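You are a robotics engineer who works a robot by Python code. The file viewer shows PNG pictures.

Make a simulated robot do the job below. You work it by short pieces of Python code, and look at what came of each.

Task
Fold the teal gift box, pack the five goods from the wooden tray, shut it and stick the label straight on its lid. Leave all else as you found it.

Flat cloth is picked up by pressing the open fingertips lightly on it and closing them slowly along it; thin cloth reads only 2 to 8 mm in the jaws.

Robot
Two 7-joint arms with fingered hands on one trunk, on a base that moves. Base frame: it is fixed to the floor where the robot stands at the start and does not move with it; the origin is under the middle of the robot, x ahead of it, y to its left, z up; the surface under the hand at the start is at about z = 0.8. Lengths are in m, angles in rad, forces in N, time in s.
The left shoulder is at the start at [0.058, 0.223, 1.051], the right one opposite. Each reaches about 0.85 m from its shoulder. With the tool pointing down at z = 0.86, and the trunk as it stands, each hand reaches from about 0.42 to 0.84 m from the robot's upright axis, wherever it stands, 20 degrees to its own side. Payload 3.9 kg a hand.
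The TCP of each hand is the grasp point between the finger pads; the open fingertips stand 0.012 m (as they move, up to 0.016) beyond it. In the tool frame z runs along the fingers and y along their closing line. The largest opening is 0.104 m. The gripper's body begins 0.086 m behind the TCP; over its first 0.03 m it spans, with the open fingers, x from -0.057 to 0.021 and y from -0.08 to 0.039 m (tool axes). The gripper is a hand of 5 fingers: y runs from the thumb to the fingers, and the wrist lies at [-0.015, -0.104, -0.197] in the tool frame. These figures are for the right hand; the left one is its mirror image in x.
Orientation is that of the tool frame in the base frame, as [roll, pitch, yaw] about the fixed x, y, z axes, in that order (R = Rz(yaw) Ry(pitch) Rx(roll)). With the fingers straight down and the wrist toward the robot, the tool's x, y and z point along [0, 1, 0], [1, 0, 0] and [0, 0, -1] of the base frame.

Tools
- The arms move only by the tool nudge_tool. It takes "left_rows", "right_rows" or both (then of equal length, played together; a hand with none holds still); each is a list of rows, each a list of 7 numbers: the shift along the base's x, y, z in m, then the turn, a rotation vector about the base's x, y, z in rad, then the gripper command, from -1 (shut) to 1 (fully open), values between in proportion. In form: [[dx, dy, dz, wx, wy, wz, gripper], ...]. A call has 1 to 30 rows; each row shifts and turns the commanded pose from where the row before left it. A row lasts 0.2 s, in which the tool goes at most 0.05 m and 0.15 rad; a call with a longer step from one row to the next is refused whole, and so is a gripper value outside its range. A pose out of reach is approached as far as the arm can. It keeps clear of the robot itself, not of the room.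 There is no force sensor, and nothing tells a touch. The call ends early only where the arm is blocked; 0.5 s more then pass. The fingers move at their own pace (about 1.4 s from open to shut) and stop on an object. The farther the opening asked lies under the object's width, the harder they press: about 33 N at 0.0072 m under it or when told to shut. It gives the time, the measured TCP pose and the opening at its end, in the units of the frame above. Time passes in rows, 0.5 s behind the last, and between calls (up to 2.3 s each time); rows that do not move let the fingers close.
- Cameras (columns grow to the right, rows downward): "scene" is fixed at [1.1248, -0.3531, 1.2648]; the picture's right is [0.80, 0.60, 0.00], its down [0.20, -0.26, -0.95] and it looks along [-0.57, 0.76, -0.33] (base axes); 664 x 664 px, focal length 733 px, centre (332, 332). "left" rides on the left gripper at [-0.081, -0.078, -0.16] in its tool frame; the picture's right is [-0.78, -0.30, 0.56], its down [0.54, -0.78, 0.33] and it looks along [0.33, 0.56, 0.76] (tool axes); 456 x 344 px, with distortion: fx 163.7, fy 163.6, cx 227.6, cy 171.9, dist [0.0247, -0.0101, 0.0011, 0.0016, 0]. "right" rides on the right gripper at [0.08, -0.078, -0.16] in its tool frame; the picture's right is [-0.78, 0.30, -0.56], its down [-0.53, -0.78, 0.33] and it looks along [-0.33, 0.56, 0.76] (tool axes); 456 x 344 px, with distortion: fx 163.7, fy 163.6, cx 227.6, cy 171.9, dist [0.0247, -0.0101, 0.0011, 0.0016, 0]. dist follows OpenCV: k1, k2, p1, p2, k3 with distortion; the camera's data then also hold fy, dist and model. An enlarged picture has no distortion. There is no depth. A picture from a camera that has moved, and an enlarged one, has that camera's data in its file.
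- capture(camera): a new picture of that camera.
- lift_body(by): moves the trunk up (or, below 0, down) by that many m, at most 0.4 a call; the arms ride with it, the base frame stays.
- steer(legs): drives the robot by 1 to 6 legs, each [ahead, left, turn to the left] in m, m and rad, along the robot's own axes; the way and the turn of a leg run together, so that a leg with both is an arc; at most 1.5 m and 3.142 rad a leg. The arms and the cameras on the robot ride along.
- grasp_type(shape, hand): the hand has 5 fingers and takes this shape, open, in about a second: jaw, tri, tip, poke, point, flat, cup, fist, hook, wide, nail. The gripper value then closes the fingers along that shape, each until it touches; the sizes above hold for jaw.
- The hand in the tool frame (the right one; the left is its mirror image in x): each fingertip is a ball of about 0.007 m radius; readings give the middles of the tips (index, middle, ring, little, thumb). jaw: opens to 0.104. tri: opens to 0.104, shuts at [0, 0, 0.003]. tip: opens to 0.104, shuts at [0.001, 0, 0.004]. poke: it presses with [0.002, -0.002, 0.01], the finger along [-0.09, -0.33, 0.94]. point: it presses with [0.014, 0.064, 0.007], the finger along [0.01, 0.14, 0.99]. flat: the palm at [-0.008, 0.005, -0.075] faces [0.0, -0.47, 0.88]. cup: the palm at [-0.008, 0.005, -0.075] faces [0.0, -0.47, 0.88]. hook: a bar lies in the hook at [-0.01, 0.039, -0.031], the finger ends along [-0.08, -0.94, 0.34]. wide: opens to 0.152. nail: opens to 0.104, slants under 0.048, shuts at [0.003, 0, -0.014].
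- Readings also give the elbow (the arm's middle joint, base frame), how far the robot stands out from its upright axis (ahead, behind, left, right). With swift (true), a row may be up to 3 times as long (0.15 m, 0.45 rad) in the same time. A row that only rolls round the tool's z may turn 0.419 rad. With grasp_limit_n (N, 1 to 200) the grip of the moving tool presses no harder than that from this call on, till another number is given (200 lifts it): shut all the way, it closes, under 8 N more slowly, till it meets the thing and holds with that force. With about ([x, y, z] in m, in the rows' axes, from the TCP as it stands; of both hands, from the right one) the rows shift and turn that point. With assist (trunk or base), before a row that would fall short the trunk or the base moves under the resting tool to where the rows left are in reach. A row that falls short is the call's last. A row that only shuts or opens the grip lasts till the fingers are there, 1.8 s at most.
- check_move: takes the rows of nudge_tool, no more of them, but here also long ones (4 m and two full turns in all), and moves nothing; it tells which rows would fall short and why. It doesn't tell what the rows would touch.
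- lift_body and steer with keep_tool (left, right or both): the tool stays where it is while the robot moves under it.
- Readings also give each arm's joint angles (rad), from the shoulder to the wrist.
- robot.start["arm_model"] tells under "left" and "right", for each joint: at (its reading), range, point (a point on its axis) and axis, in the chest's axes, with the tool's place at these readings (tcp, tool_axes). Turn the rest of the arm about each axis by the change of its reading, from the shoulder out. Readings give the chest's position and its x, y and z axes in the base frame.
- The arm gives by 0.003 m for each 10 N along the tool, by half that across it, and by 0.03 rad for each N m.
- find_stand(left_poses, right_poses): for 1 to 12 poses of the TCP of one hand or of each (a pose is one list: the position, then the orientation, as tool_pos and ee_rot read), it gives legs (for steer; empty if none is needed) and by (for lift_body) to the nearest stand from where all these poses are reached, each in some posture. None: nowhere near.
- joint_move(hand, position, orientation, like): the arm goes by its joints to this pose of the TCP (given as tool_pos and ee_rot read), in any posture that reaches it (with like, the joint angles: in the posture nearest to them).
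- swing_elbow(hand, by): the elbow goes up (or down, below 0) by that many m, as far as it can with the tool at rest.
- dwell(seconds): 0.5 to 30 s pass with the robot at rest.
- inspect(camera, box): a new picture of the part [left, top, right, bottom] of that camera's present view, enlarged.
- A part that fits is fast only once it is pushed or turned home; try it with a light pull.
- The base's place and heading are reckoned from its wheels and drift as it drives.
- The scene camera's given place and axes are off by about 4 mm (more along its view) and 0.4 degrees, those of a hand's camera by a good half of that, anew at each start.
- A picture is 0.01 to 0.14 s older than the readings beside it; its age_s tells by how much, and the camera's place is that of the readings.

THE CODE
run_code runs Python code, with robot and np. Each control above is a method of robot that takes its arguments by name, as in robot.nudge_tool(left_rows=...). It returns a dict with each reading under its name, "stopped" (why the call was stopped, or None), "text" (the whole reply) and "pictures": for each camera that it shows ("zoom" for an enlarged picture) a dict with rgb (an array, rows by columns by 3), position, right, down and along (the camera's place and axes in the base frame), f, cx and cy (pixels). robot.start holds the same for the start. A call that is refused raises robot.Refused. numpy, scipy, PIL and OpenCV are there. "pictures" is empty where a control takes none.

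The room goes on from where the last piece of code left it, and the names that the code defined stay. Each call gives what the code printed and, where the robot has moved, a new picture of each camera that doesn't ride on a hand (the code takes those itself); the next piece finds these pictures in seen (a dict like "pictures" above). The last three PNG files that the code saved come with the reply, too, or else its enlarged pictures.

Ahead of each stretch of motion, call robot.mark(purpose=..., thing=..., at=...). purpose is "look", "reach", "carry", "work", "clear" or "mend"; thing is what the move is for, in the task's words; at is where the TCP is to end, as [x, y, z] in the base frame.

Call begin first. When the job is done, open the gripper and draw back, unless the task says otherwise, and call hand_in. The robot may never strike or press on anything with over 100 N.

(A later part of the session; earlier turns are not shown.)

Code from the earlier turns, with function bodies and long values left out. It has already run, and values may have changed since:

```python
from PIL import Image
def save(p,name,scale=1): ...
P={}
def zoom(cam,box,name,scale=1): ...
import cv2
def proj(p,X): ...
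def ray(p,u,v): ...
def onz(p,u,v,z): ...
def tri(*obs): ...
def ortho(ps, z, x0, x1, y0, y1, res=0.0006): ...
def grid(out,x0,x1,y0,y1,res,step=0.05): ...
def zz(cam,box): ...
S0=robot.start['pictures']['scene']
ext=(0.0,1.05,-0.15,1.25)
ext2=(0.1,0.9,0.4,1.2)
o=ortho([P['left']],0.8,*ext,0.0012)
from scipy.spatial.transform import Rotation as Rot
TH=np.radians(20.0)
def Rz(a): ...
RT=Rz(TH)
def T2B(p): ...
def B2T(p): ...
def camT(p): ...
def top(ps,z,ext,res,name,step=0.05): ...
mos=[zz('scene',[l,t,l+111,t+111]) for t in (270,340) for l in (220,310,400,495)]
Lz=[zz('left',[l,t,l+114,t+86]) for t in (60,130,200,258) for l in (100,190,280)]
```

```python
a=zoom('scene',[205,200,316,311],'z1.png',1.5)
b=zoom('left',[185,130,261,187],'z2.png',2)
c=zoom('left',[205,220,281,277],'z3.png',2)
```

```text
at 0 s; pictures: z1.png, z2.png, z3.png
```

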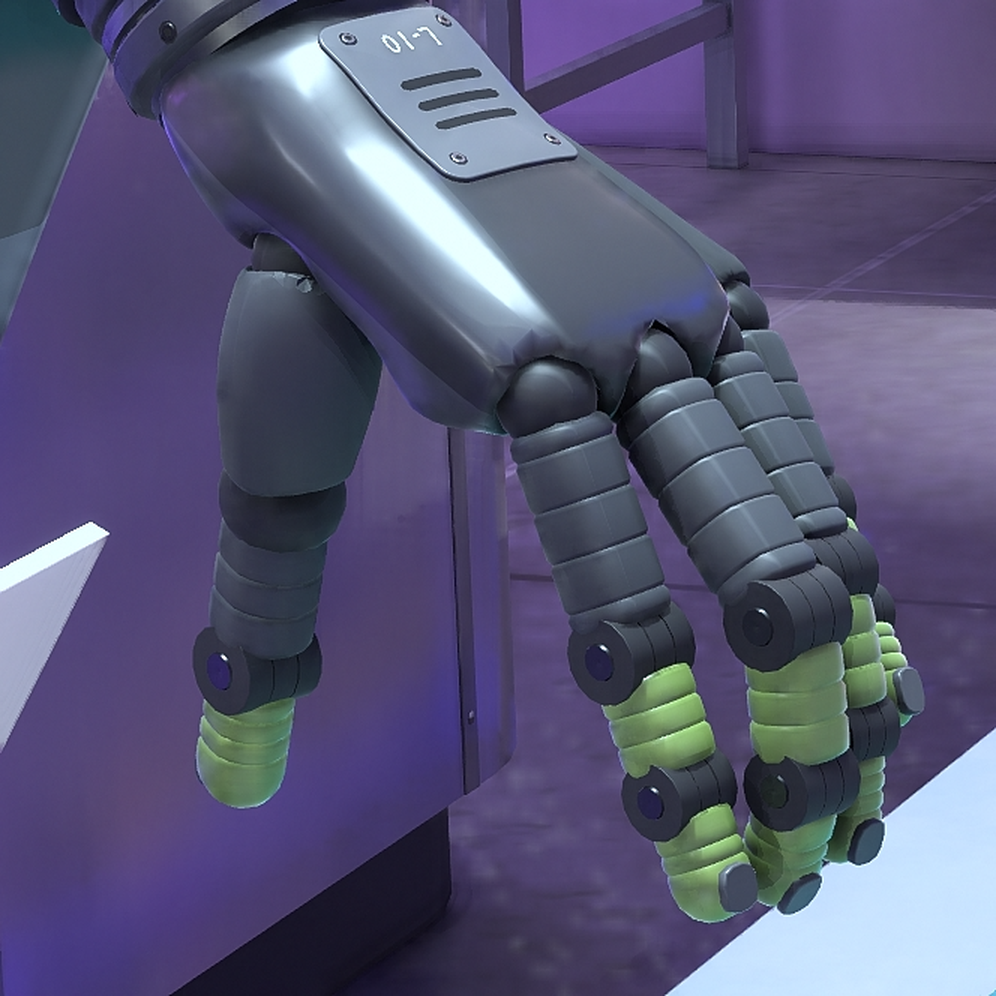

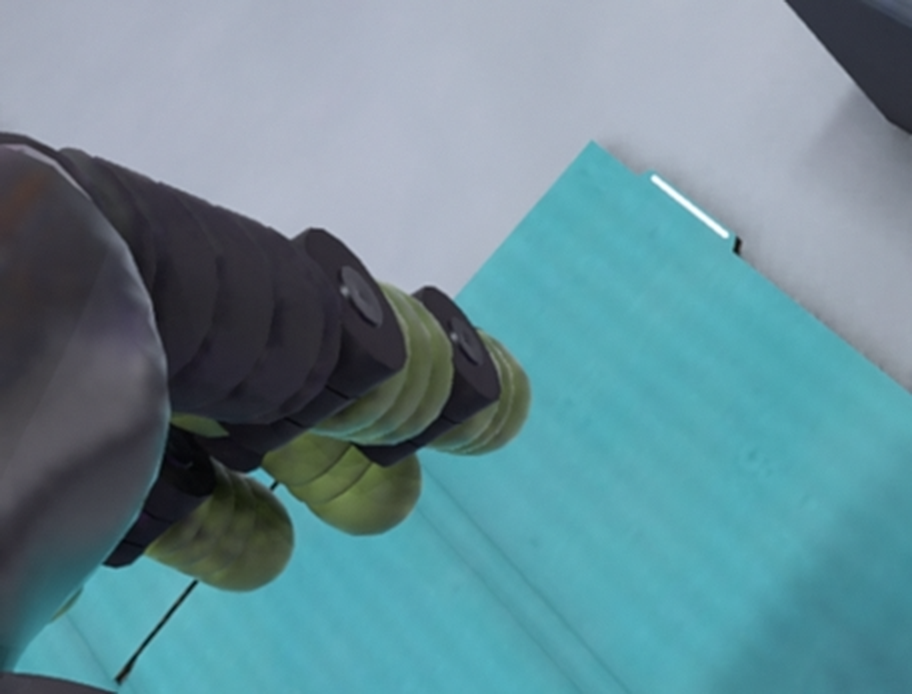

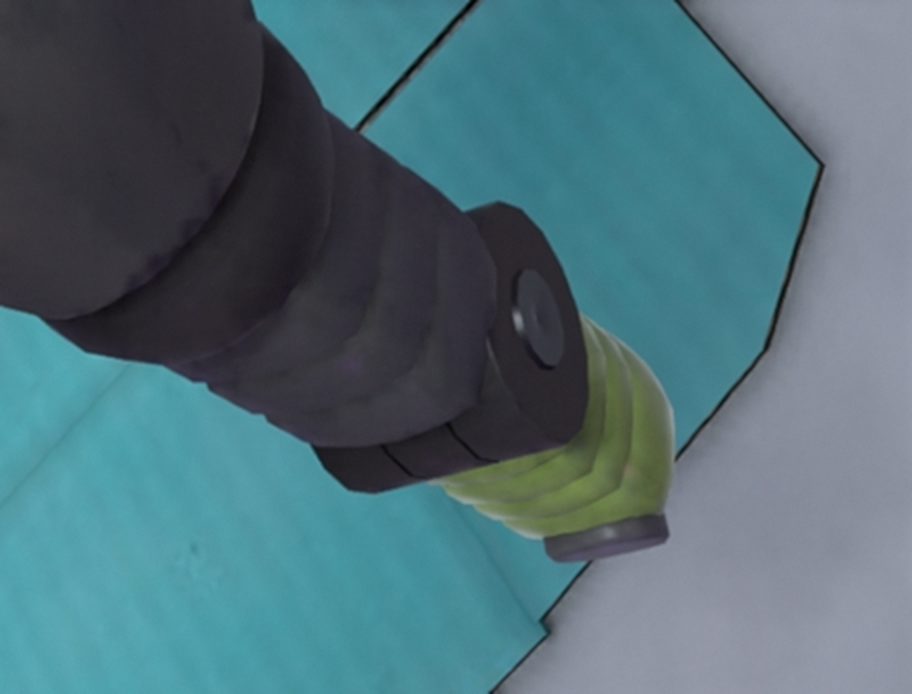

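```python
def onplane(p,u,v,n,d0):
    o,d=ray(p,u,v); n=np.asarray(n,float); return o+d*(d0-o@n)/(d@n)
ST=camT(S0); RTc=camT(P['right']); LT=camT(P['left'])
print('card top-left on v=.05',onplane(ST,215,259,[0,1,0],0.055))
print('card bottom-left',onz(RTc,65,222,0.805))
print('card plate far corner',onz(ST,257,460,0.805),onz(LT,366,33,0.805))
print('label corners')
for (a,b),(c,d) in [((231.4,360.6),(313.5,142.5)),((210,380),(352.5,98.5)),((288.7,387.7),(286,82.5)),((305.7,367.1),(260,113))]:
    print(tri((ST,a,b),(LT,c,d)))
for z in (0.15,0.25): print('base front',onz(P['right'],105,270,z),onz(P['right'],148,320,z),onz(P['right'],0,318,z))
AM=robot.start['arm_model']
def fk(hand,q,chestp,chestR):
    m=AM[hand]; R=np.eye(3); t=np.zeros(3); pts=[]
    for i in range(7):
        p=np.array(m['point'][i]); a=np.array(m['axis'][i]); a/=np.linalg.norm(a)
        pts.append(R@p+t)
        Ri=Rot.from_rotvec(a*(q[i]-m['at'][i])).as_matrix()
        t=R@(p-Ri@p)+t; R=R@Ri
    tcp=R@np.array(m['tcp'])+t; Rt=R@np.array(m['tool_axes']).T
    return chestR@tcp+chestp, chestR@Rt, np.array(pts)@chestR.T+chestp
st=robot.start
for h in ('left','right'):
    print(fk(h,st[h+'_joint angles'],np.array(st['chest position']),np.array(st['chest axes']).T))
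    p,R,pts=fk(h,st[h+'_joint angles'],np.array(st['chest position']),np.array(st['chest axes']).T)
    print('in tool',(pts-p)@R)
```

```text
card top-left on v=.05 [0.55558709 0.055      1.06285091]
card bottom-left [0.40774079 0.04689766 0.805     ]
card plate far corner [0.60213516 0.04967626 0.805     ] [ 0.59834141 -0.05671728  0.805     ]
label corners
(array([0.50111029, 0.19686642, 0.8740046 ]), [0.002, 0.002])
(array([0.50212233, 0.12163479, 0.87377292]), [0.003, 0.003])
(array([0.61704777, 0.12316213, 0.87528495]), [0.0027, 0.0027])
(array([0.61738246, 0.19269235, 0.87796669]), [0.0026, 0.0026])
base front [0.26667852 0.05427065 0.15      ] [ 0.14243355 -0.22994086  0.15      ] [0.04458548 0.26718307 0.15      ]
base front [0.27562874 0.05992546 0.25      ] [ 0.16342884 -0.19673283  0.25      ] [0.07506678 0.25219683 0.25      ]
(array([0.35139108, 0.47176243, 0.94951863]), array([[-2.90987665e-04,  1.00001979e+00, -1.86686235e-03],
       [ 1.00000665e+00,  2.74481436e-04,  1.06401892e-03],
       [ 9.25117336e-04, -1.86622075e-03, -1.00002688e+00]]), array([[0.05868551, 0.15428612, 1.05084011],
       [0.05862045, 0.22378658, 1.05090117],
       [0.05157111, 0.31197694, 1.00814628],
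       [0.04926491, 0.52494851, 0.9208241 ],
       [0.11698259, 0.52553714, 0.99272078],
       [0.2472794 , 0.48654465, 1.14694532],
       [0.28031046, 0.48656315, 1.10292289]]))
in tool [[-0.31729951 -0.29298759 -0.10111557]
 [-0.24779851 -0.29303369 -0.10110256]
 [-0.15964507 -0.29997918 -0.05823952]
 [ 0.05324781 -0.302064    0.02931592]
 [ 0.05388324 -0.23447899 -0.04270849]
 [ 0.01499526 -0.10447813 -0.19722191]
 [ 0.01496342 -0.07136425 -0.15325994]]
(array([0.43509884, 0.03243175, 1.02201549]), array([[-1.67955407e-03,  1.00005157e+00, -8.31571011e-04],
       [ 1.00000555e+00,  1.64635162e-03,  4.19270185e-04],
       [ 3.16161584e-04, -8.31275595e-04, -1.00006015e+00]]), array([[ 0.0586836 , -0.15281518,  1.05090744],
       [ 0.05865011, -0.2223156 ,  1.05086316],
       [ 0.15381243, -0.24016346,  1.06771386],
       [ 0.37789933, -0.26351696,  1.11501311],
       [ 0.37572132, -0.17199842,  1.15230568],
       [ 0.33083069,  0.0170989 ,  1.21934904],
       [ 0.36392525,  0.01723232,  1.17537418]]))
in tool [[-0.18460662 -0.37676365 -0.02865834]
 [-0.25410738 -0.37691153 -0.02864316]
 [-0.27210984 -0.28178769 -0.04558149]
 [-0.29582488 -0.057767   -0.09307973]
 [-0.20429039 -0.05982545 -0.13033436]
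 [-0.01509542 -0.10446281 -0.19726514]
 [-0.01503149 -0.07132976 -0.1533151 ]]
at 0 s; pictures: none, as the robot has not moved
```

```python
print('counter behind',onz(ST,220,325,0.0),onz(ST,180,350,0.0))
R0=np.array([[0,1,0],[1,0,0],[0,0,-1]],float)
def ori(yaw=0,tilt=0,roll=0):
    # table-frame orientation; yaw about up; tilt: fingers lean toward tool y; roll: fingers lean toward tool x (deg)
    return Rz(np.radians(yaw))@R0@Rot.from_rotvec([-np.radians(tilt),0,0]).as_matrix()@Rot.from_rotvec([0,np.radians(roll),0]).as_matrix()
LAST=dict(robot.start)
def meas(h,r=None):
    r=r or LAST
    return B2T(r[h+'_tool_pos']), RT.T@Rot.from_euler('xyz',r[h+'_ee_rot']).as_matrix()
CMD={h:[*meas(h),1.0] for h in ('left','right')}
def sync(hs=('left','right')):
    for h in hs: CMD[h][0],CMD[h][1]=meas(h)
def tips(h,r=None):
    r=r or LAST; p,R=meas(h,r); return np.array(r[h+'_fingertips'])@R.T+p
def upd(r):
    global LAST
    LAST={**LAST,**{k:v for k,v in r.items()}}
    return r
def rep(hs=('left','right')):
    print('t',LAST['time_s'],'stopped:',LAST['stopped'])
    for h in hs:
        p,R=meas(h); e=Rot.from_matrix(R@CMD[h][1].T).as_rotvec()
        print(h,'pos',p.round(4),'err mm',((p-CMD[h][0])*1000).round(1),'rot err',e.round(3),'w',LAST[h+'_width'],'elbow',B2T(LAST[h+'_elbow']).round(2),'q',np.round(LAST[h+'_joint angles'],2))
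def seg(start,wps,v=0.04,w=0.13):
    # wps: (pos,R,grip[,nrows]); returns the list of absolute poses, one a row
    p,R,g=start; out=[]
    for wp in wps:
        p2=p if wp[0] is None else np.asarray(wp[0],float); R2=R if wp[1] is None else wp[1]; g2=g if wp[2] is None else wp[2]
        rv=Rot.from_matrix(R2@R.T).as_rotvec()
        n=max(1,int(np.ceil(np.linalg.norm(p2-p)/v-1e-6)),int(np.ceil(np.linalg.norm(rv)/w-1e-6)))
        if len(wp)>3: n=max(wp[3],int(np.ceil(np.linalg.norm(p2-p)/0.049)),int(np.ceil(np.linalg.norm(rv)/0.148)))
        for i in range(1,n+1):
            s=i/n; out.append((p+(p2-p)*s,Rot.from_rotvec(rv*s).as_matrix()@R,g+(g2-g)*s))
        p,R,g=p2,R2,g2
    return out
def torows(start,ps):
    p,R,g=start; rows=[]
    for p2,R2,g2 in ps:
        rows.append([float(x) for x in (*T2B(p2-p),*T2B(Rot.from_matrix(R2@R.T).as_rotvec()),np.clip(g2,-1,1))]); p,R=p2,R2
    return rows
def plan(left=None,right=None,v=0.04,w=0.13):
    ps={h:seg(CMD[h],x,v,w) for h,x in (('left',left),('right',right)) if x}
    n=max(len(x) for x in ps.values())
    for h in ps: ps[h]+= [ps[h][-1]]*(n-len(ps[h]))
    return ps,n
def chk(left=None,right=None,v=0.04,w=0.13):
    ps,n=plan(left,right,v,w)
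    k=int(np.ceil(n/30)); 
    a={h+'_rows':torows(CMD[h],ps[h][::-1][::k][::-1]) for h in ps}
    r=robot.check_move(**a); print(n,'rows;',r['text'][:900]); return r
def go(left=None,right=None,v=0.04,w=0.13,quiet=False,**kw):
    ps,n=plan(left,right,v,w)
    for i in range(0,n,30):
        a={h+'_rows':torows(CMD[h],ps[h][i:i+30]) for h in ps}
        r=upd(robot.nudge_tool(**a,**kw))
        for h in ps: CMD[h]=list(ps[h][min(i+29,n-1)])
        if r['stopped']: print(r['text'][:700]); break
    if not quiet: rep(list(ps))
    return r
def mark(purpose,thing,at): robot.mark(purpose=purpose,thing=thing,at=[float(x) for x in T2B(at)])
tgt=B2T([0.40,-0.21,1.05])
chk(right=[(tgt,None,None)])
mark('clear','instruction card',tgt)
r=go(right=[(tgt,None,None)])
print(r['text']); print(r['pictures'].keys())
p=robot.capture(camera='right')['pictures']['right']; save(p,'right.png',2)
```

```text
counter behind [-0.74862946  2.71662118  0.        ] [-0.77031329  2.30412163  0.        ]
7 rows; every row is in reach
right fingertips at the last pose, as now bent (base frame): [[0.457, -0.205, 1.049], [0.458, -0.222, 1.048], [0.458, -0.239, 1.052], [0.456, -0.254, 1.071], [0.34, -0.211, 1.05]]
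t 2.5 stopped: None
right pos [ 0.3037 -0.3348  1.0523] err mm [-0.3 -0.6  2.3] rot err [0. 0. 0.] w 0.1036 elbow [ 0.04 -0.54  1.13] q [ 2.17  1.04 -1.26  2.24 -1.58  1.74 -1.96]
time_s: 2.5
left_tool_pos: [0.3514, 0.4723, 0.9487]
left_ee_rot: [-3.14, 0.0, 1.571]
left_width: 0.1036
left_shape: jaw
left_fingertips: [[-0.0058, 0.058, 0.003], [0.0117, 0.0584, 0.0038], [0.0284, 0.0607, -0.0001], [0.0431, 0.0564, -0.0197], [-0.0002, -0.0588, 0.0024]]
left_joint angles: [0.003, 1.114, 0.93, 2.14, 1.342, -1.791, 0.192]
left_elbow: [0.0461, 0.5228, 0.9195]
right_tool_pos: [0.3999, -0.2107, 1.0523]
right_ee_rot: [-3.139, 0.001, 1.571]
right_width: 0.1036
right_shape: jaw
right_fingertips: [[0.0063, 0.0582, 0.0027], [-0.0102, 0.0583, 0.0045], [-0.0285, 0.0586, -0.0007], [-0.0426, 0.0569, -0.0191], [0.0005, -0.0589, 0.0016]]
right_joint angles: [2.168, 1.037, -1.26, 2.244, -1.578, 1.737, -1.955]
right_elbow: [0.222, -0.4934, 1.1324]
right joints allow a turn about the tool's z of: [4.712, -0.873]
trunk travel left (down, up): [-0.175, 0.216]
robot x, y, heading: [-0.0036, -0.0001, 0.003]
stands out: [0.476, 0.424, 0.591, 0.563]
chest position: [0.0189, 0.0013, 1.057]
chest axes: [[0.986, -0.0002, -0.1668], [0.0, 1.0, -0.0008], [0.1668, 0.0008, 0.986]]
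dict_keys([])
at 3 s; pictures: scene, right.png
```

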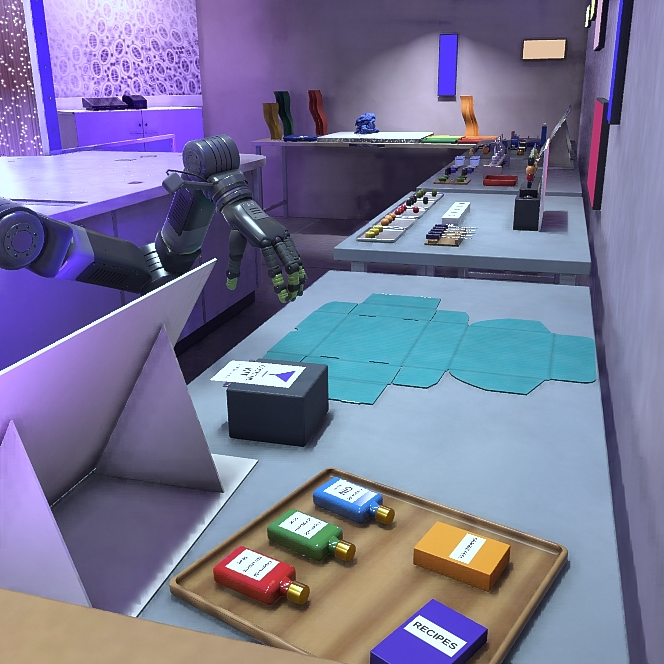

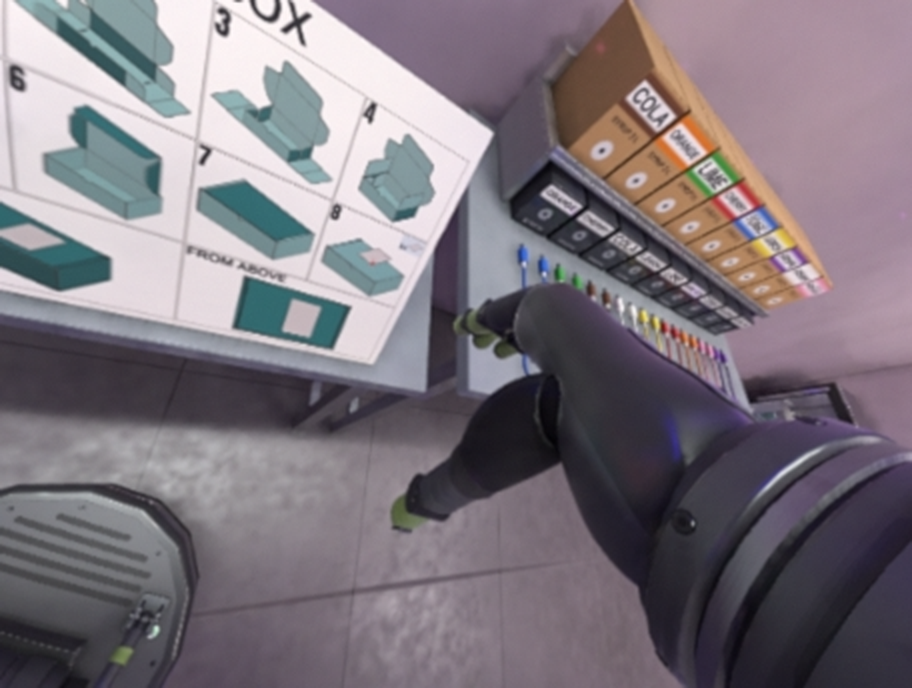

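```python
def warp(ps,O,ex,ey,w,h,res):
    a,b=np.meshgrid(np.arange(0,w,res),np.arange(0,h,res)); G=np.asarray(O)+a[...,None]*np.asarray(ex)+b[...,None]*np.asarray(ey)
    out=np.zeros(a.shape+(3,),np.uint8)
    for p in ps:
        uv,z_=proj(camT(p),G); im=np.asarray(p['rgb']).astype(np.uint8)
        m=(uv[...,0]>=1)&(uv[...,0]<im.shape[1]-1)&(uv[...,1]>=1)&(uv[...,1]<im.shape[0]-1)&(z_>0)
        wv=cv2.remap(im,(uv[...,0]-0.5).astype(np.float32),(uv[...,1]-0.5).astype(np.float32),cv2.INTER_CUBIC); out[m]=wv[m]
    return out
cz=[zz('right',[l,t,l+80,t+60]) for t in (0,45,90,130) for l in (0,55,110,170)]
ey=np.array([0.408-0.5556,0,0.805-1.0629]); ey/=np.linalg.norm(ey)
o=warp([P['right'],p]+cz,np.array([0.5556,0.06,1.0629])-0.01*ey,[0,-1,0],ey,0.45,0.32,0.00035)
Image.fromarray(o).save('card.png')
o=warp([p]+cz,np.array([0.5556,-0.14,1.0629])+0.2*ey,[0,-1,0],ey,0.24,0.11,0.0002)
Image.fromarray(o).save('card2.png')
```

```text
at 3 s; pictures: card.png, card2.png
```

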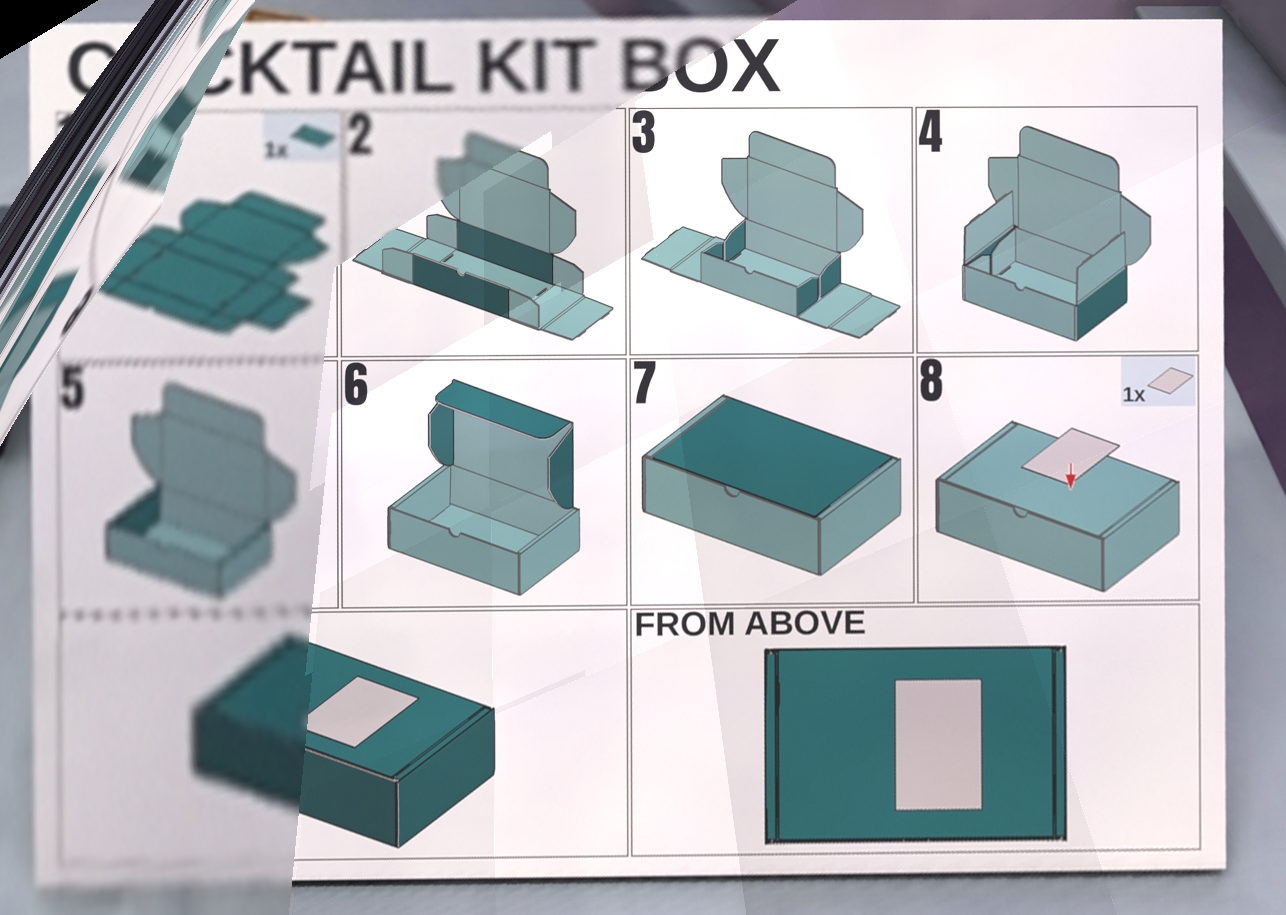

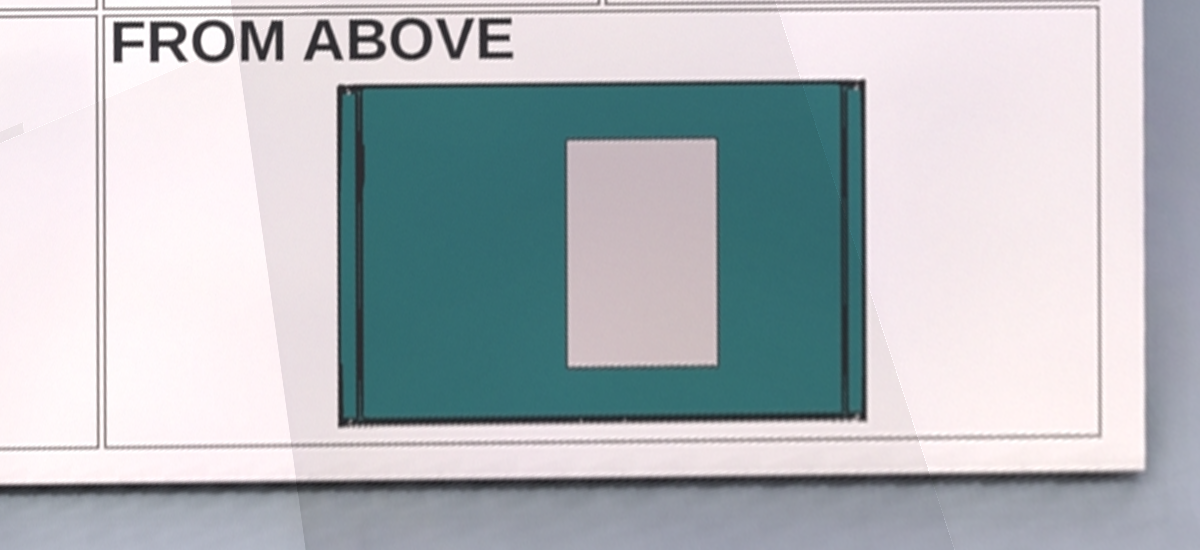

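```python
def leg_to(u,v,head):
    x,y,h=LAST['robot x, y, heading']; t=T2B([u,v,0]); d=Rz(-h)@(t-np.array([x,y,0])); th=TH+np.radians(head)-h
    k=1 if abs(th)<1e-6 else (th/2)/np.sin(th/2); d=Rz(-th/2)@d*k
    return [float(d[0]),float(d[1]),float(th)]
lg=leg_to(0.02,0.58,0); print(lg)
mark('reach','teal gift box',[0.42,0.37,1.05])
r=upd(robot.steer(legs=[lg])); sync(); rep()
print(B2T([*LAST['robot x, y, heading'][:2],0]),np.degrees(LAST['robot x, y, heading'][2]))
def cap(c,name=None,scale=2):
    p=robot.capture(camera=c)['pictures'][c]
    if name: save(p,name,scale)
    return p
pl=cap('left','left.png'); pr=cap('right','right.png')
```

```text
[-0.07697938375627768, 0.5771259354136825, 0.3460658503988659]
t 5.8 stopped: None
left pos [0.3713 1.0272 0.9481] err mm [0. 0. 0.] rot err [0. 0. 0.] w 0.1036 elbow [0.07 1.08 0.92] q [ 0.    1.12  0.93  2.14  1.34 -1.79  0.2 ]
right pos [0.4197 0.344  1.0526] err mm [0. 0. 0.] rot err [0. 0. 0.] w 0.1036 elbow [0.24 0.06 1.13] q [ 2.17  1.04 -1.26  2.24 -1.58  1.74 -1.96]
[0.01942866 0.55247322 0.        ] 20.168114388604977
at 6 s; pictures: scene, left.png, right.png
```

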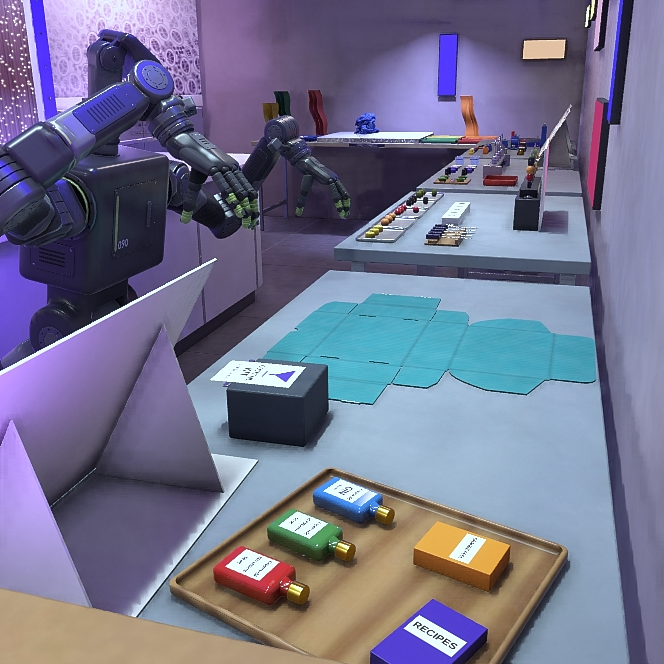

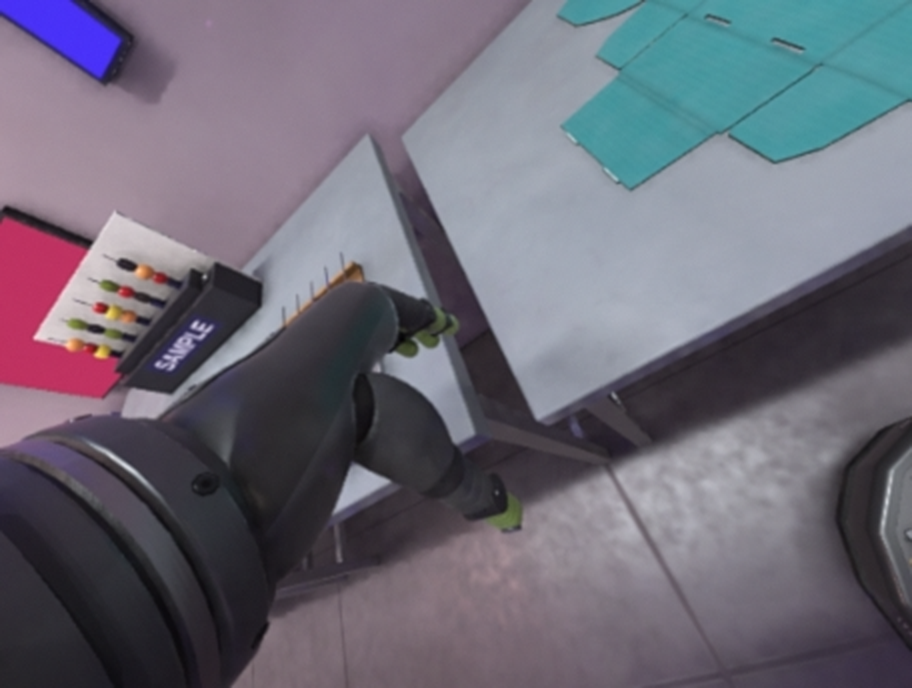

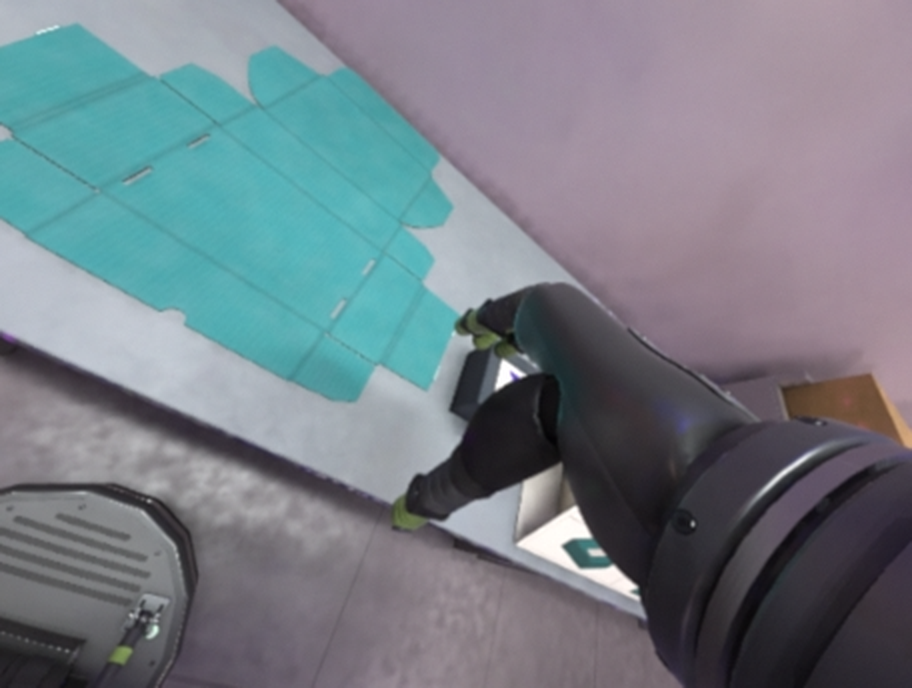

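```python
Rz_=[zz('right',[l,t,l+90,t+68]) for t in (0,50,100,150) for l in (0,70,140)]
top([pr]+Rz_,0.803,(0.35,1.07,0.2,0.95),0.0006,'o.png')
Lz_=[zz('left',[l,t,l+90,t+68]) for t in (0,50) for l in (240,305,365)]
top([pl]+Lz_,0.803,(0.35,0.85,0.55,1.1),0.0006,'o2.png')
mark('reach','teal gift box',CMD['right'][0])
r=upd(robot.grasp_type(shape='nail',hand='right')); print(r['right_fingertips'],r['right_width'])
r=upd(robot.grasp_type(shape='poke',hand='left')); print(r['left_fingertips'],r['left_width'])
rep()
a=zoom('scene',[160,110,360,260],'z1.png',1.5)
```

```text
[[0.0004, 0.0582, 0.0015], [-0.0087, -0.0041, -0.0416], [-0.0254, -0.0067, -0.052], [-0.036, -0.0089, -0.0569], [0.0005, -0.0589, 0.0016]] 0.098
[[-0.0019, 0.0067, 0.004], [0.0086, -0.0035, -0.0411], [0.0251, -0.0072, -0.0529], [0.0375, -0.0089, -0.0546], [-0.0108, 0.0009, -0.0394]] 0.0
t 8.4 stopped: None
left pos [0.3714 1.0248 0.9477] err mm [ 0.1 -2.4 -0.4] rot err [ 0.004  0.002 -0.002] w 0.0 elbow [0.07 1.08 0.92] q [ 0.    1.11  0.93  2.14  1.34 -1.79  0.19]
right pos [0.4193 0.3404 1.0519] err mm [-0.4 -3.6 -0.7] rot err [0.001 0.002 0.001] w 0.0979 elbow [0.24 0.05 1.13] q [ 2.17  1.04 -1.26  2.24 -1.58  1.74 -1.96]
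at 9 s; pictures: scene, o.png, o2.png, z1.png
```

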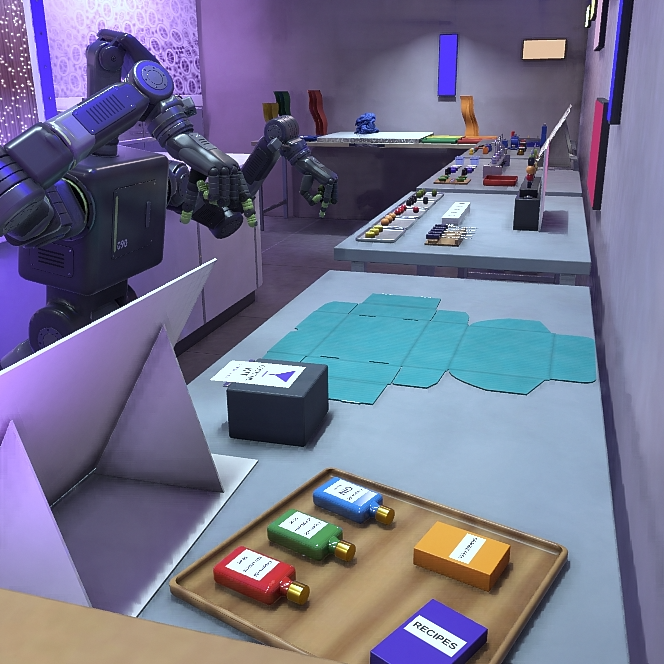

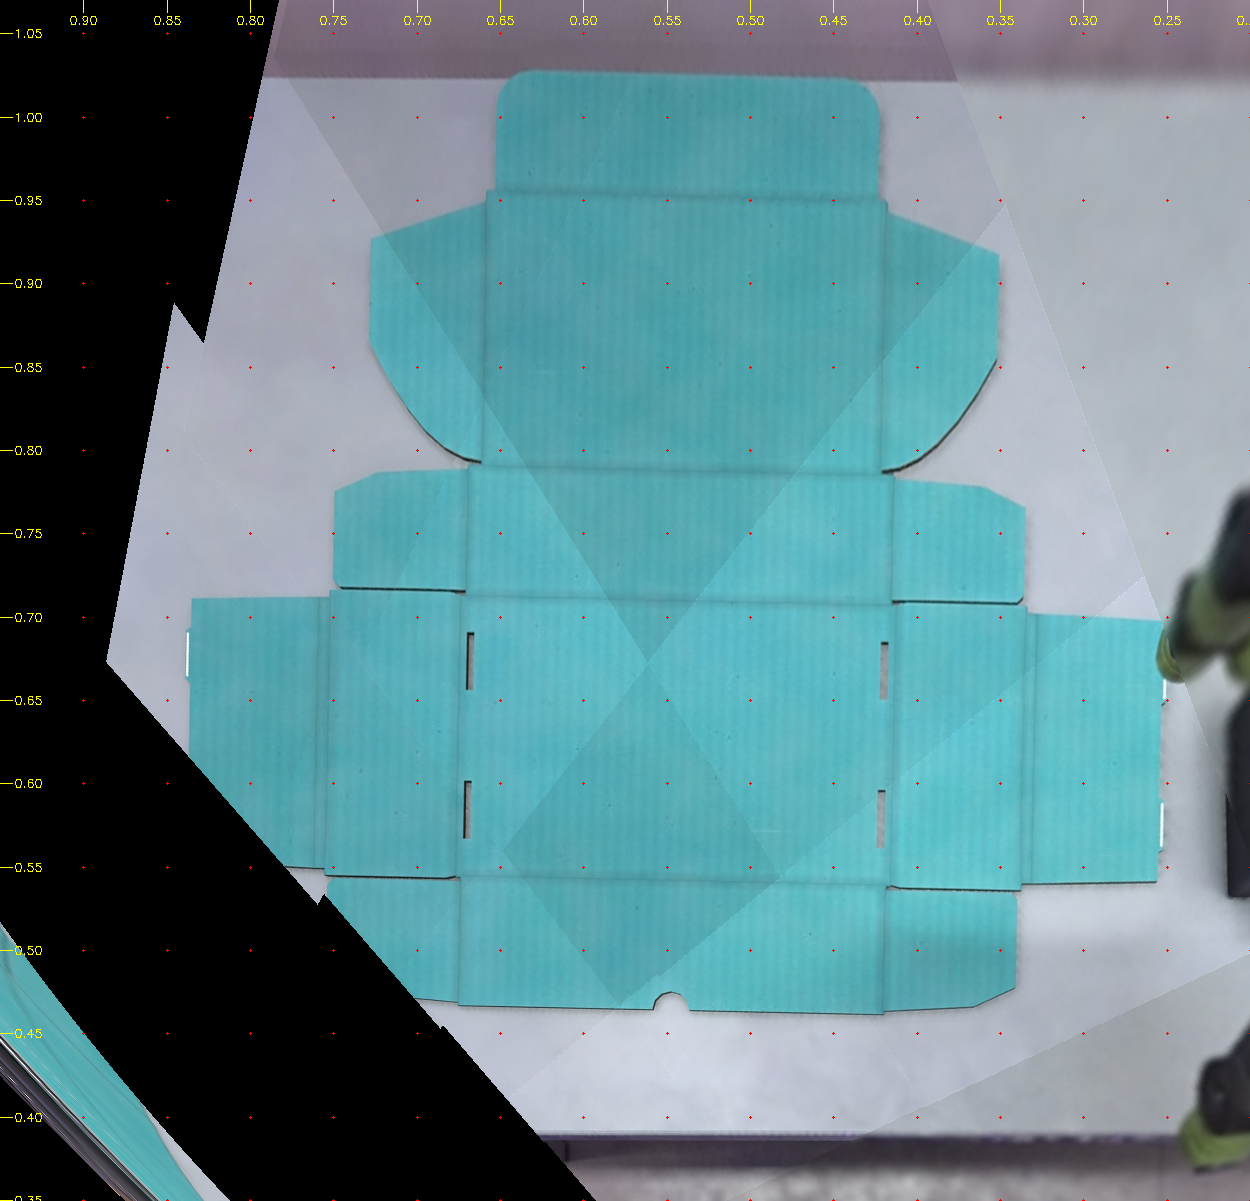

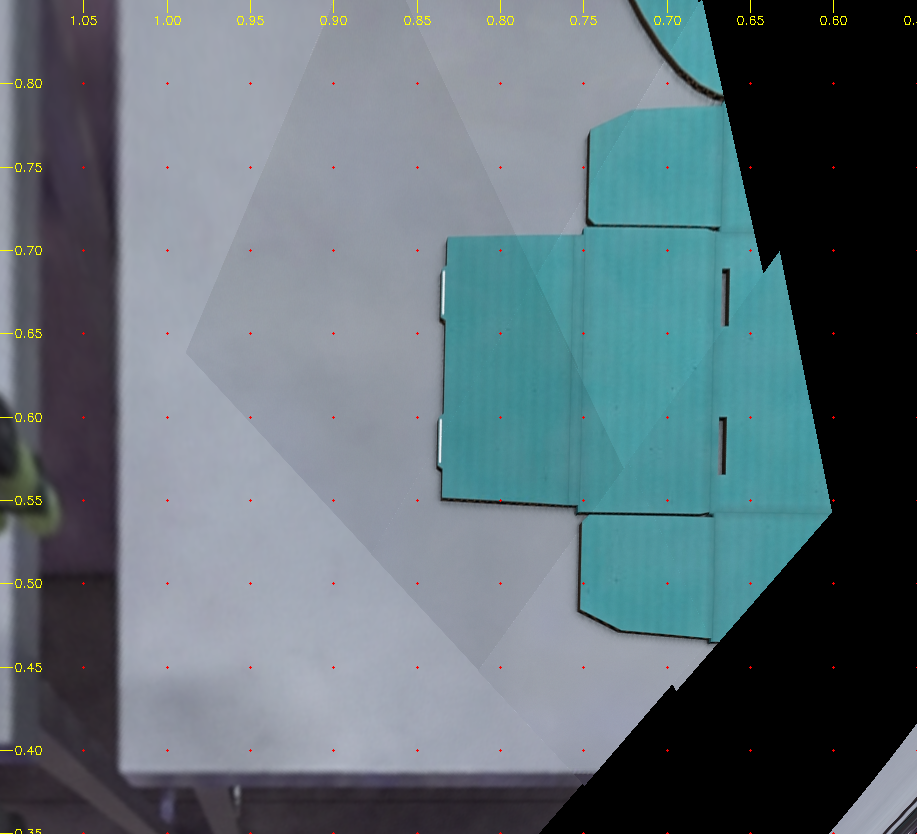

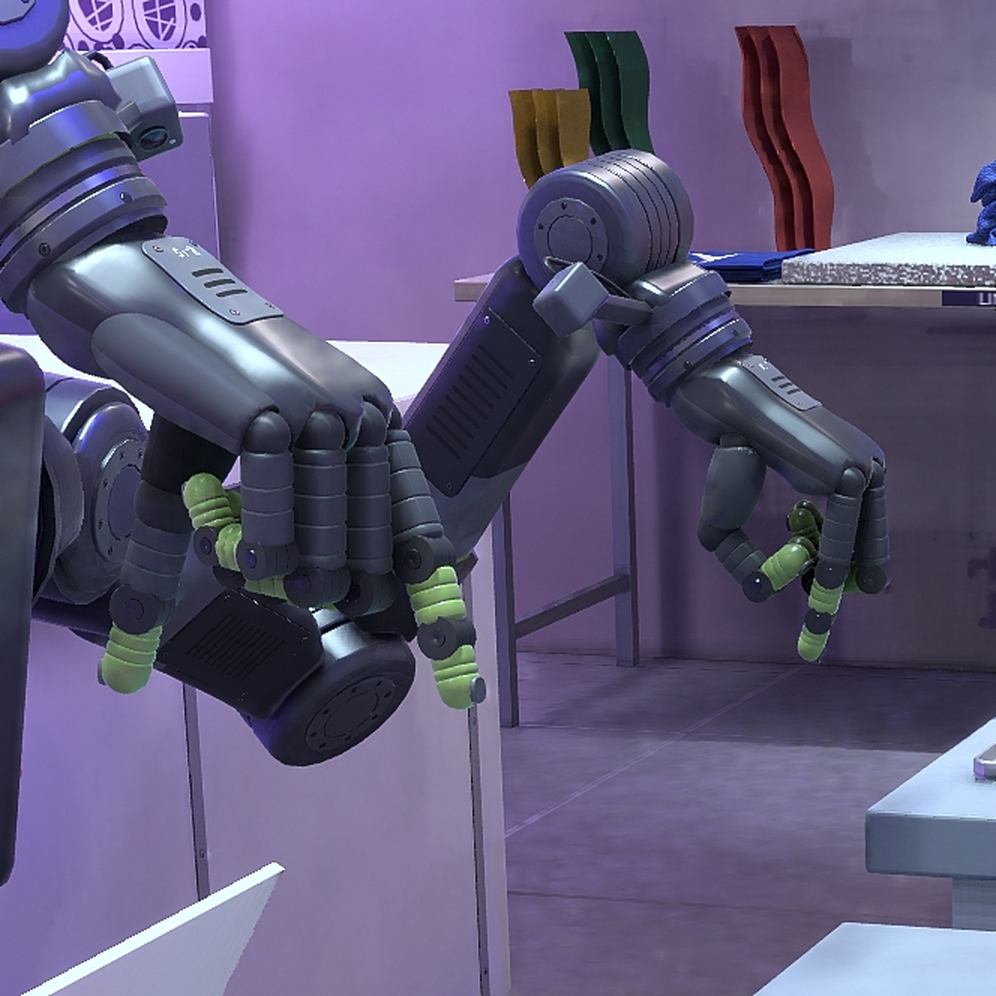

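```python
sync()
def at(pt,R,off): return np.asarray(pt,float)-R@np.asarray(off,float)
POKE={'left':np.array([-0.0019,0.0067,0.004]),'right':np.array([0.0019,0.0067,0.004])}
RL=ori(-60,15); RR=ori(-1,15)
pL=at([0.60,0.605,0.83],RL,POKE['left']); pR=at([0.448,0.495,0.835],RR,[0,-0.025,-0.005])
L=[(pL+[-0.03,0.08,0.07],RL,None),(pL,RL,None)]
Rr=[(pR+[0,0,0.06],RR,-0.35,9),(pR,RR,-0.35,3)]
chk(L,Rr)
```

```text
13 rows; every row is in reach
left fingertips at the last pose, as now bent (base frame): [[0.35, 0.777, 0.83], [0.345, 0.797, 0.878], [0.352, 0.812, 0.885], [0.357, 0.823, 0.891], [0.337, 0.784, 0.872]]
right fingertips at the last pose, as now bent (base frame): [[0.329, 0.647, 0.85], [0.263, 0.615, 0.881], [0.264, 0.598, 0.888], [0.265, 0.587, 0.894], [0.221, 0.61, 0.819]]
at 11 s; pictures: scene
```

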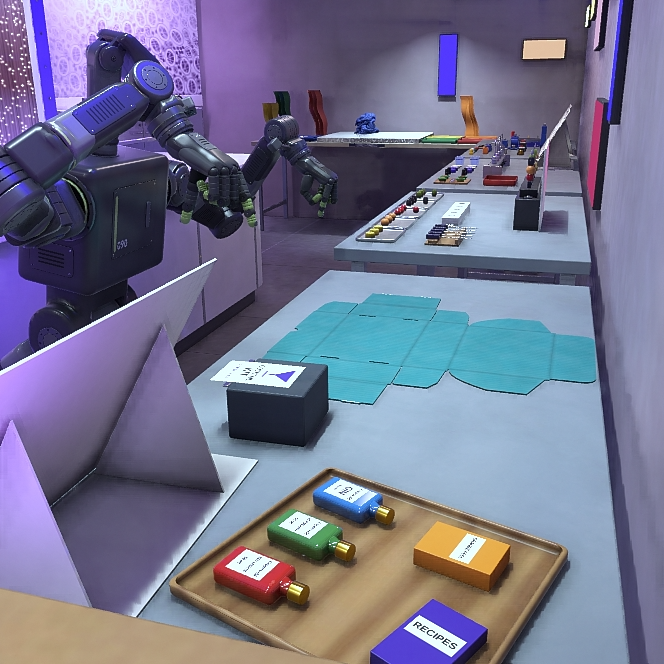

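```python
mark('reach','front wall of the gift box',pR)
go(L,Rr)
print(LAST['right_fingertips']); print(tips('right').round(4)); print(tips('left').round(4))
def szoom(X,half=55,name='z1.png',scale=1.5):
    uv,_=proj(ST,X); l=int(np.clip(uv[0]-half,0,664-2*half)); t=int(np.clip(uv[1]-half,0,664-2*half))
    return zoom('scene',[l,t,l+2*half,t+2*half],name,scale)
s=szoom([0.51,0.5,0.85])
pr=cap('right','right.png'); pl=cap('left','left.png')
```

```text
t 14.9 stopped: None
left pos [0.5989 0.6134 0.8306] err mm [ 1.   1.  -1.5] rot err [-0.004 -0.001 -0.002] w 0.0 elbow [0.34 0.96 1.12] q [-1.12  2.51  0.97  1.64  2.29 -0.26 -0.58]
right pos [0.4732 0.4938 0.8362] err mm [-0.2 -0.7 -0.4] rot err [-0.001  0.003  0.001] w 0.0339 elbow [0.37 0.19 1.04] q [ 1.72  0.51 -1.76  2.31 -2.59  1.69 -1.3 ]
[[0.0021, 0.024, -0.0142], [-0.0089, -0.0042, -0.0473], [-0.0248, -0.0069, -0.0548], [-0.0354, -0.0085, -0.0615], [0.0021, -0.0252, -0.0153]]
[[0.4928 0.4956 0.8561]
 [0.4569 0.4852 0.8809]
 [0.4521 0.4694 0.8874]
 [0.4487 0.4589 0.8935]
 [0.445  0.4964 0.8445]]
[[0.5964 0.612  0.828 ]
 [0.5989 0.6315 0.8749]
 [0.6097 0.644  0.8821]
 [0.6194 0.6526 0.8886]
 [0.5872 0.6223 0.8691]]
at 15 s; pictures: scene, z1.png, right.png, left.png
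```

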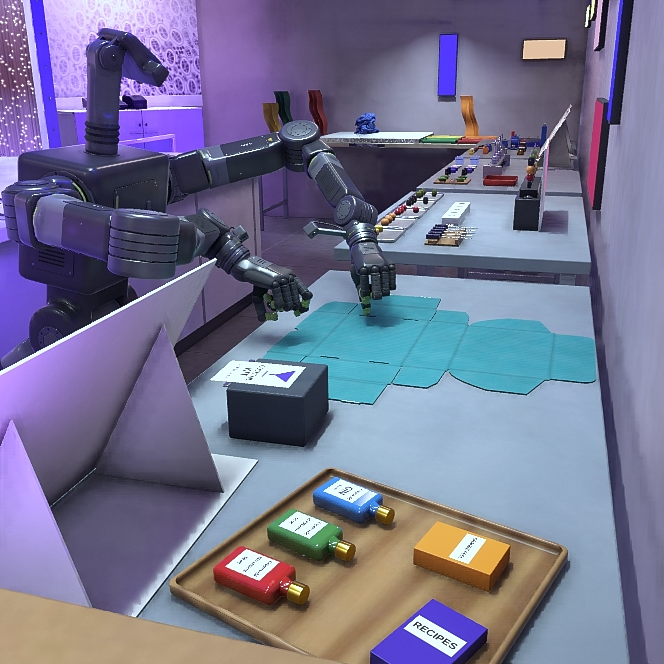

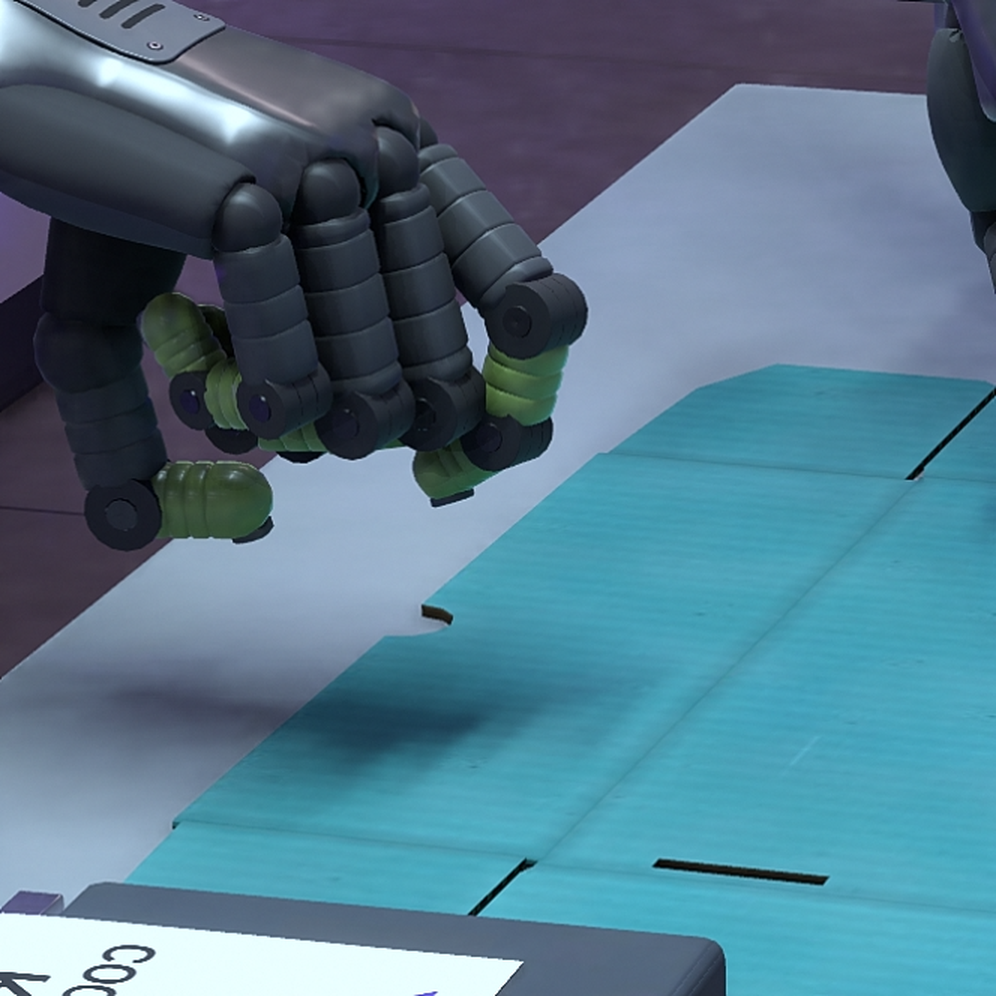

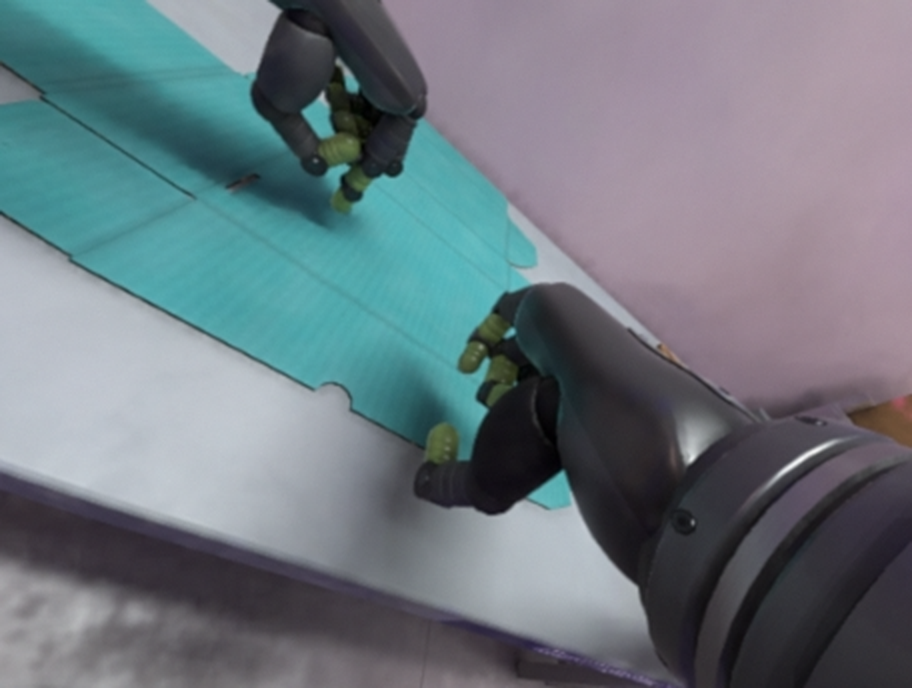

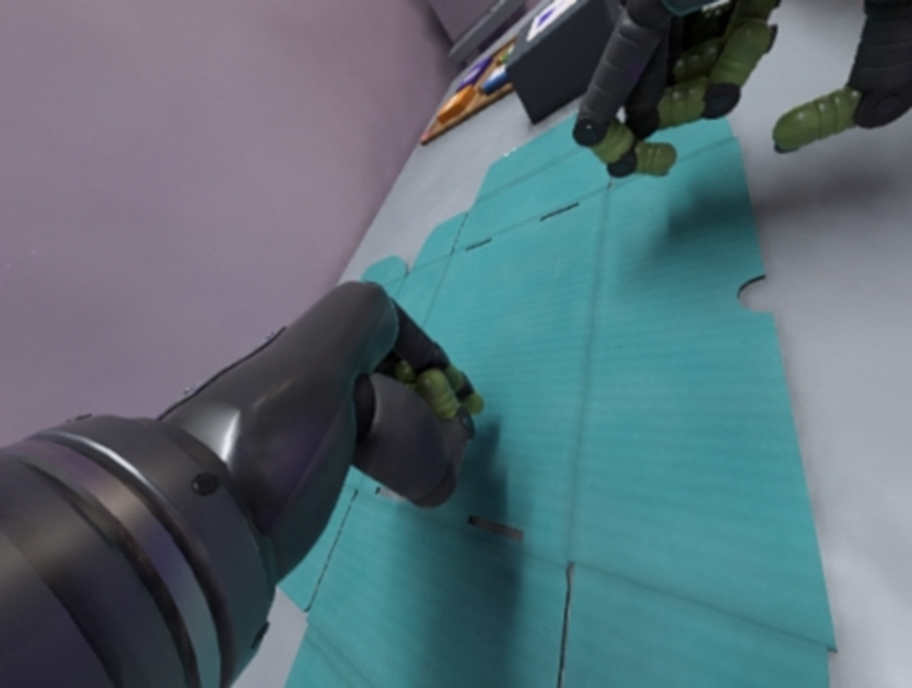

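```python
t=tips('right')
o=warp([s],[0.40,t[4][1],0.90],[1,0,0],[0,0,-1],0.14,0.08,0.00012)
def marks(o,pts,O,ex,ey,res,r=0.007):
    o=o.copy()
    for q in pts:
        c=(int((q-O)@np.array(ex)/res),int((q-O)@np.array(ey)/res)); cv2.circle(o,c,int(r/res),(255,0,0),1); cv2.circle(o,c,2,(255,0,0),-1)
    return o
o=marks(o,t[[0,4]],np.array([0.40,t[4][1],0.90]),[1,0,0],[0,0,-1],0.00012)
Image.fromarray(o).save('z1.png')
def hzoom(c,X,name,w=76,scale=2):
    p=camT(cap(c)); uv,_=proj(p,X); h=int(w*344/456)
    l=int(np.clip(uv[0]-w/2,0,456-w)); tt=int(np.clip(uv[1]-h/2,0,344-h))
    return zoom(c,[l,tt,l+w,tt+h],name,scale)
a=hzoom('left',t[4],'z2.png'); b=hzoom('right',t[4],'z3.png')
print(proj(camT(a),t[4])[0]*2,proj(camT(b),t[4])[0]*2)
```

```text
[451.7592937  364.46933776] [462.54665584 355.86348619]
at 15 s; pictures: z1.png, z2.png, z3.png
```

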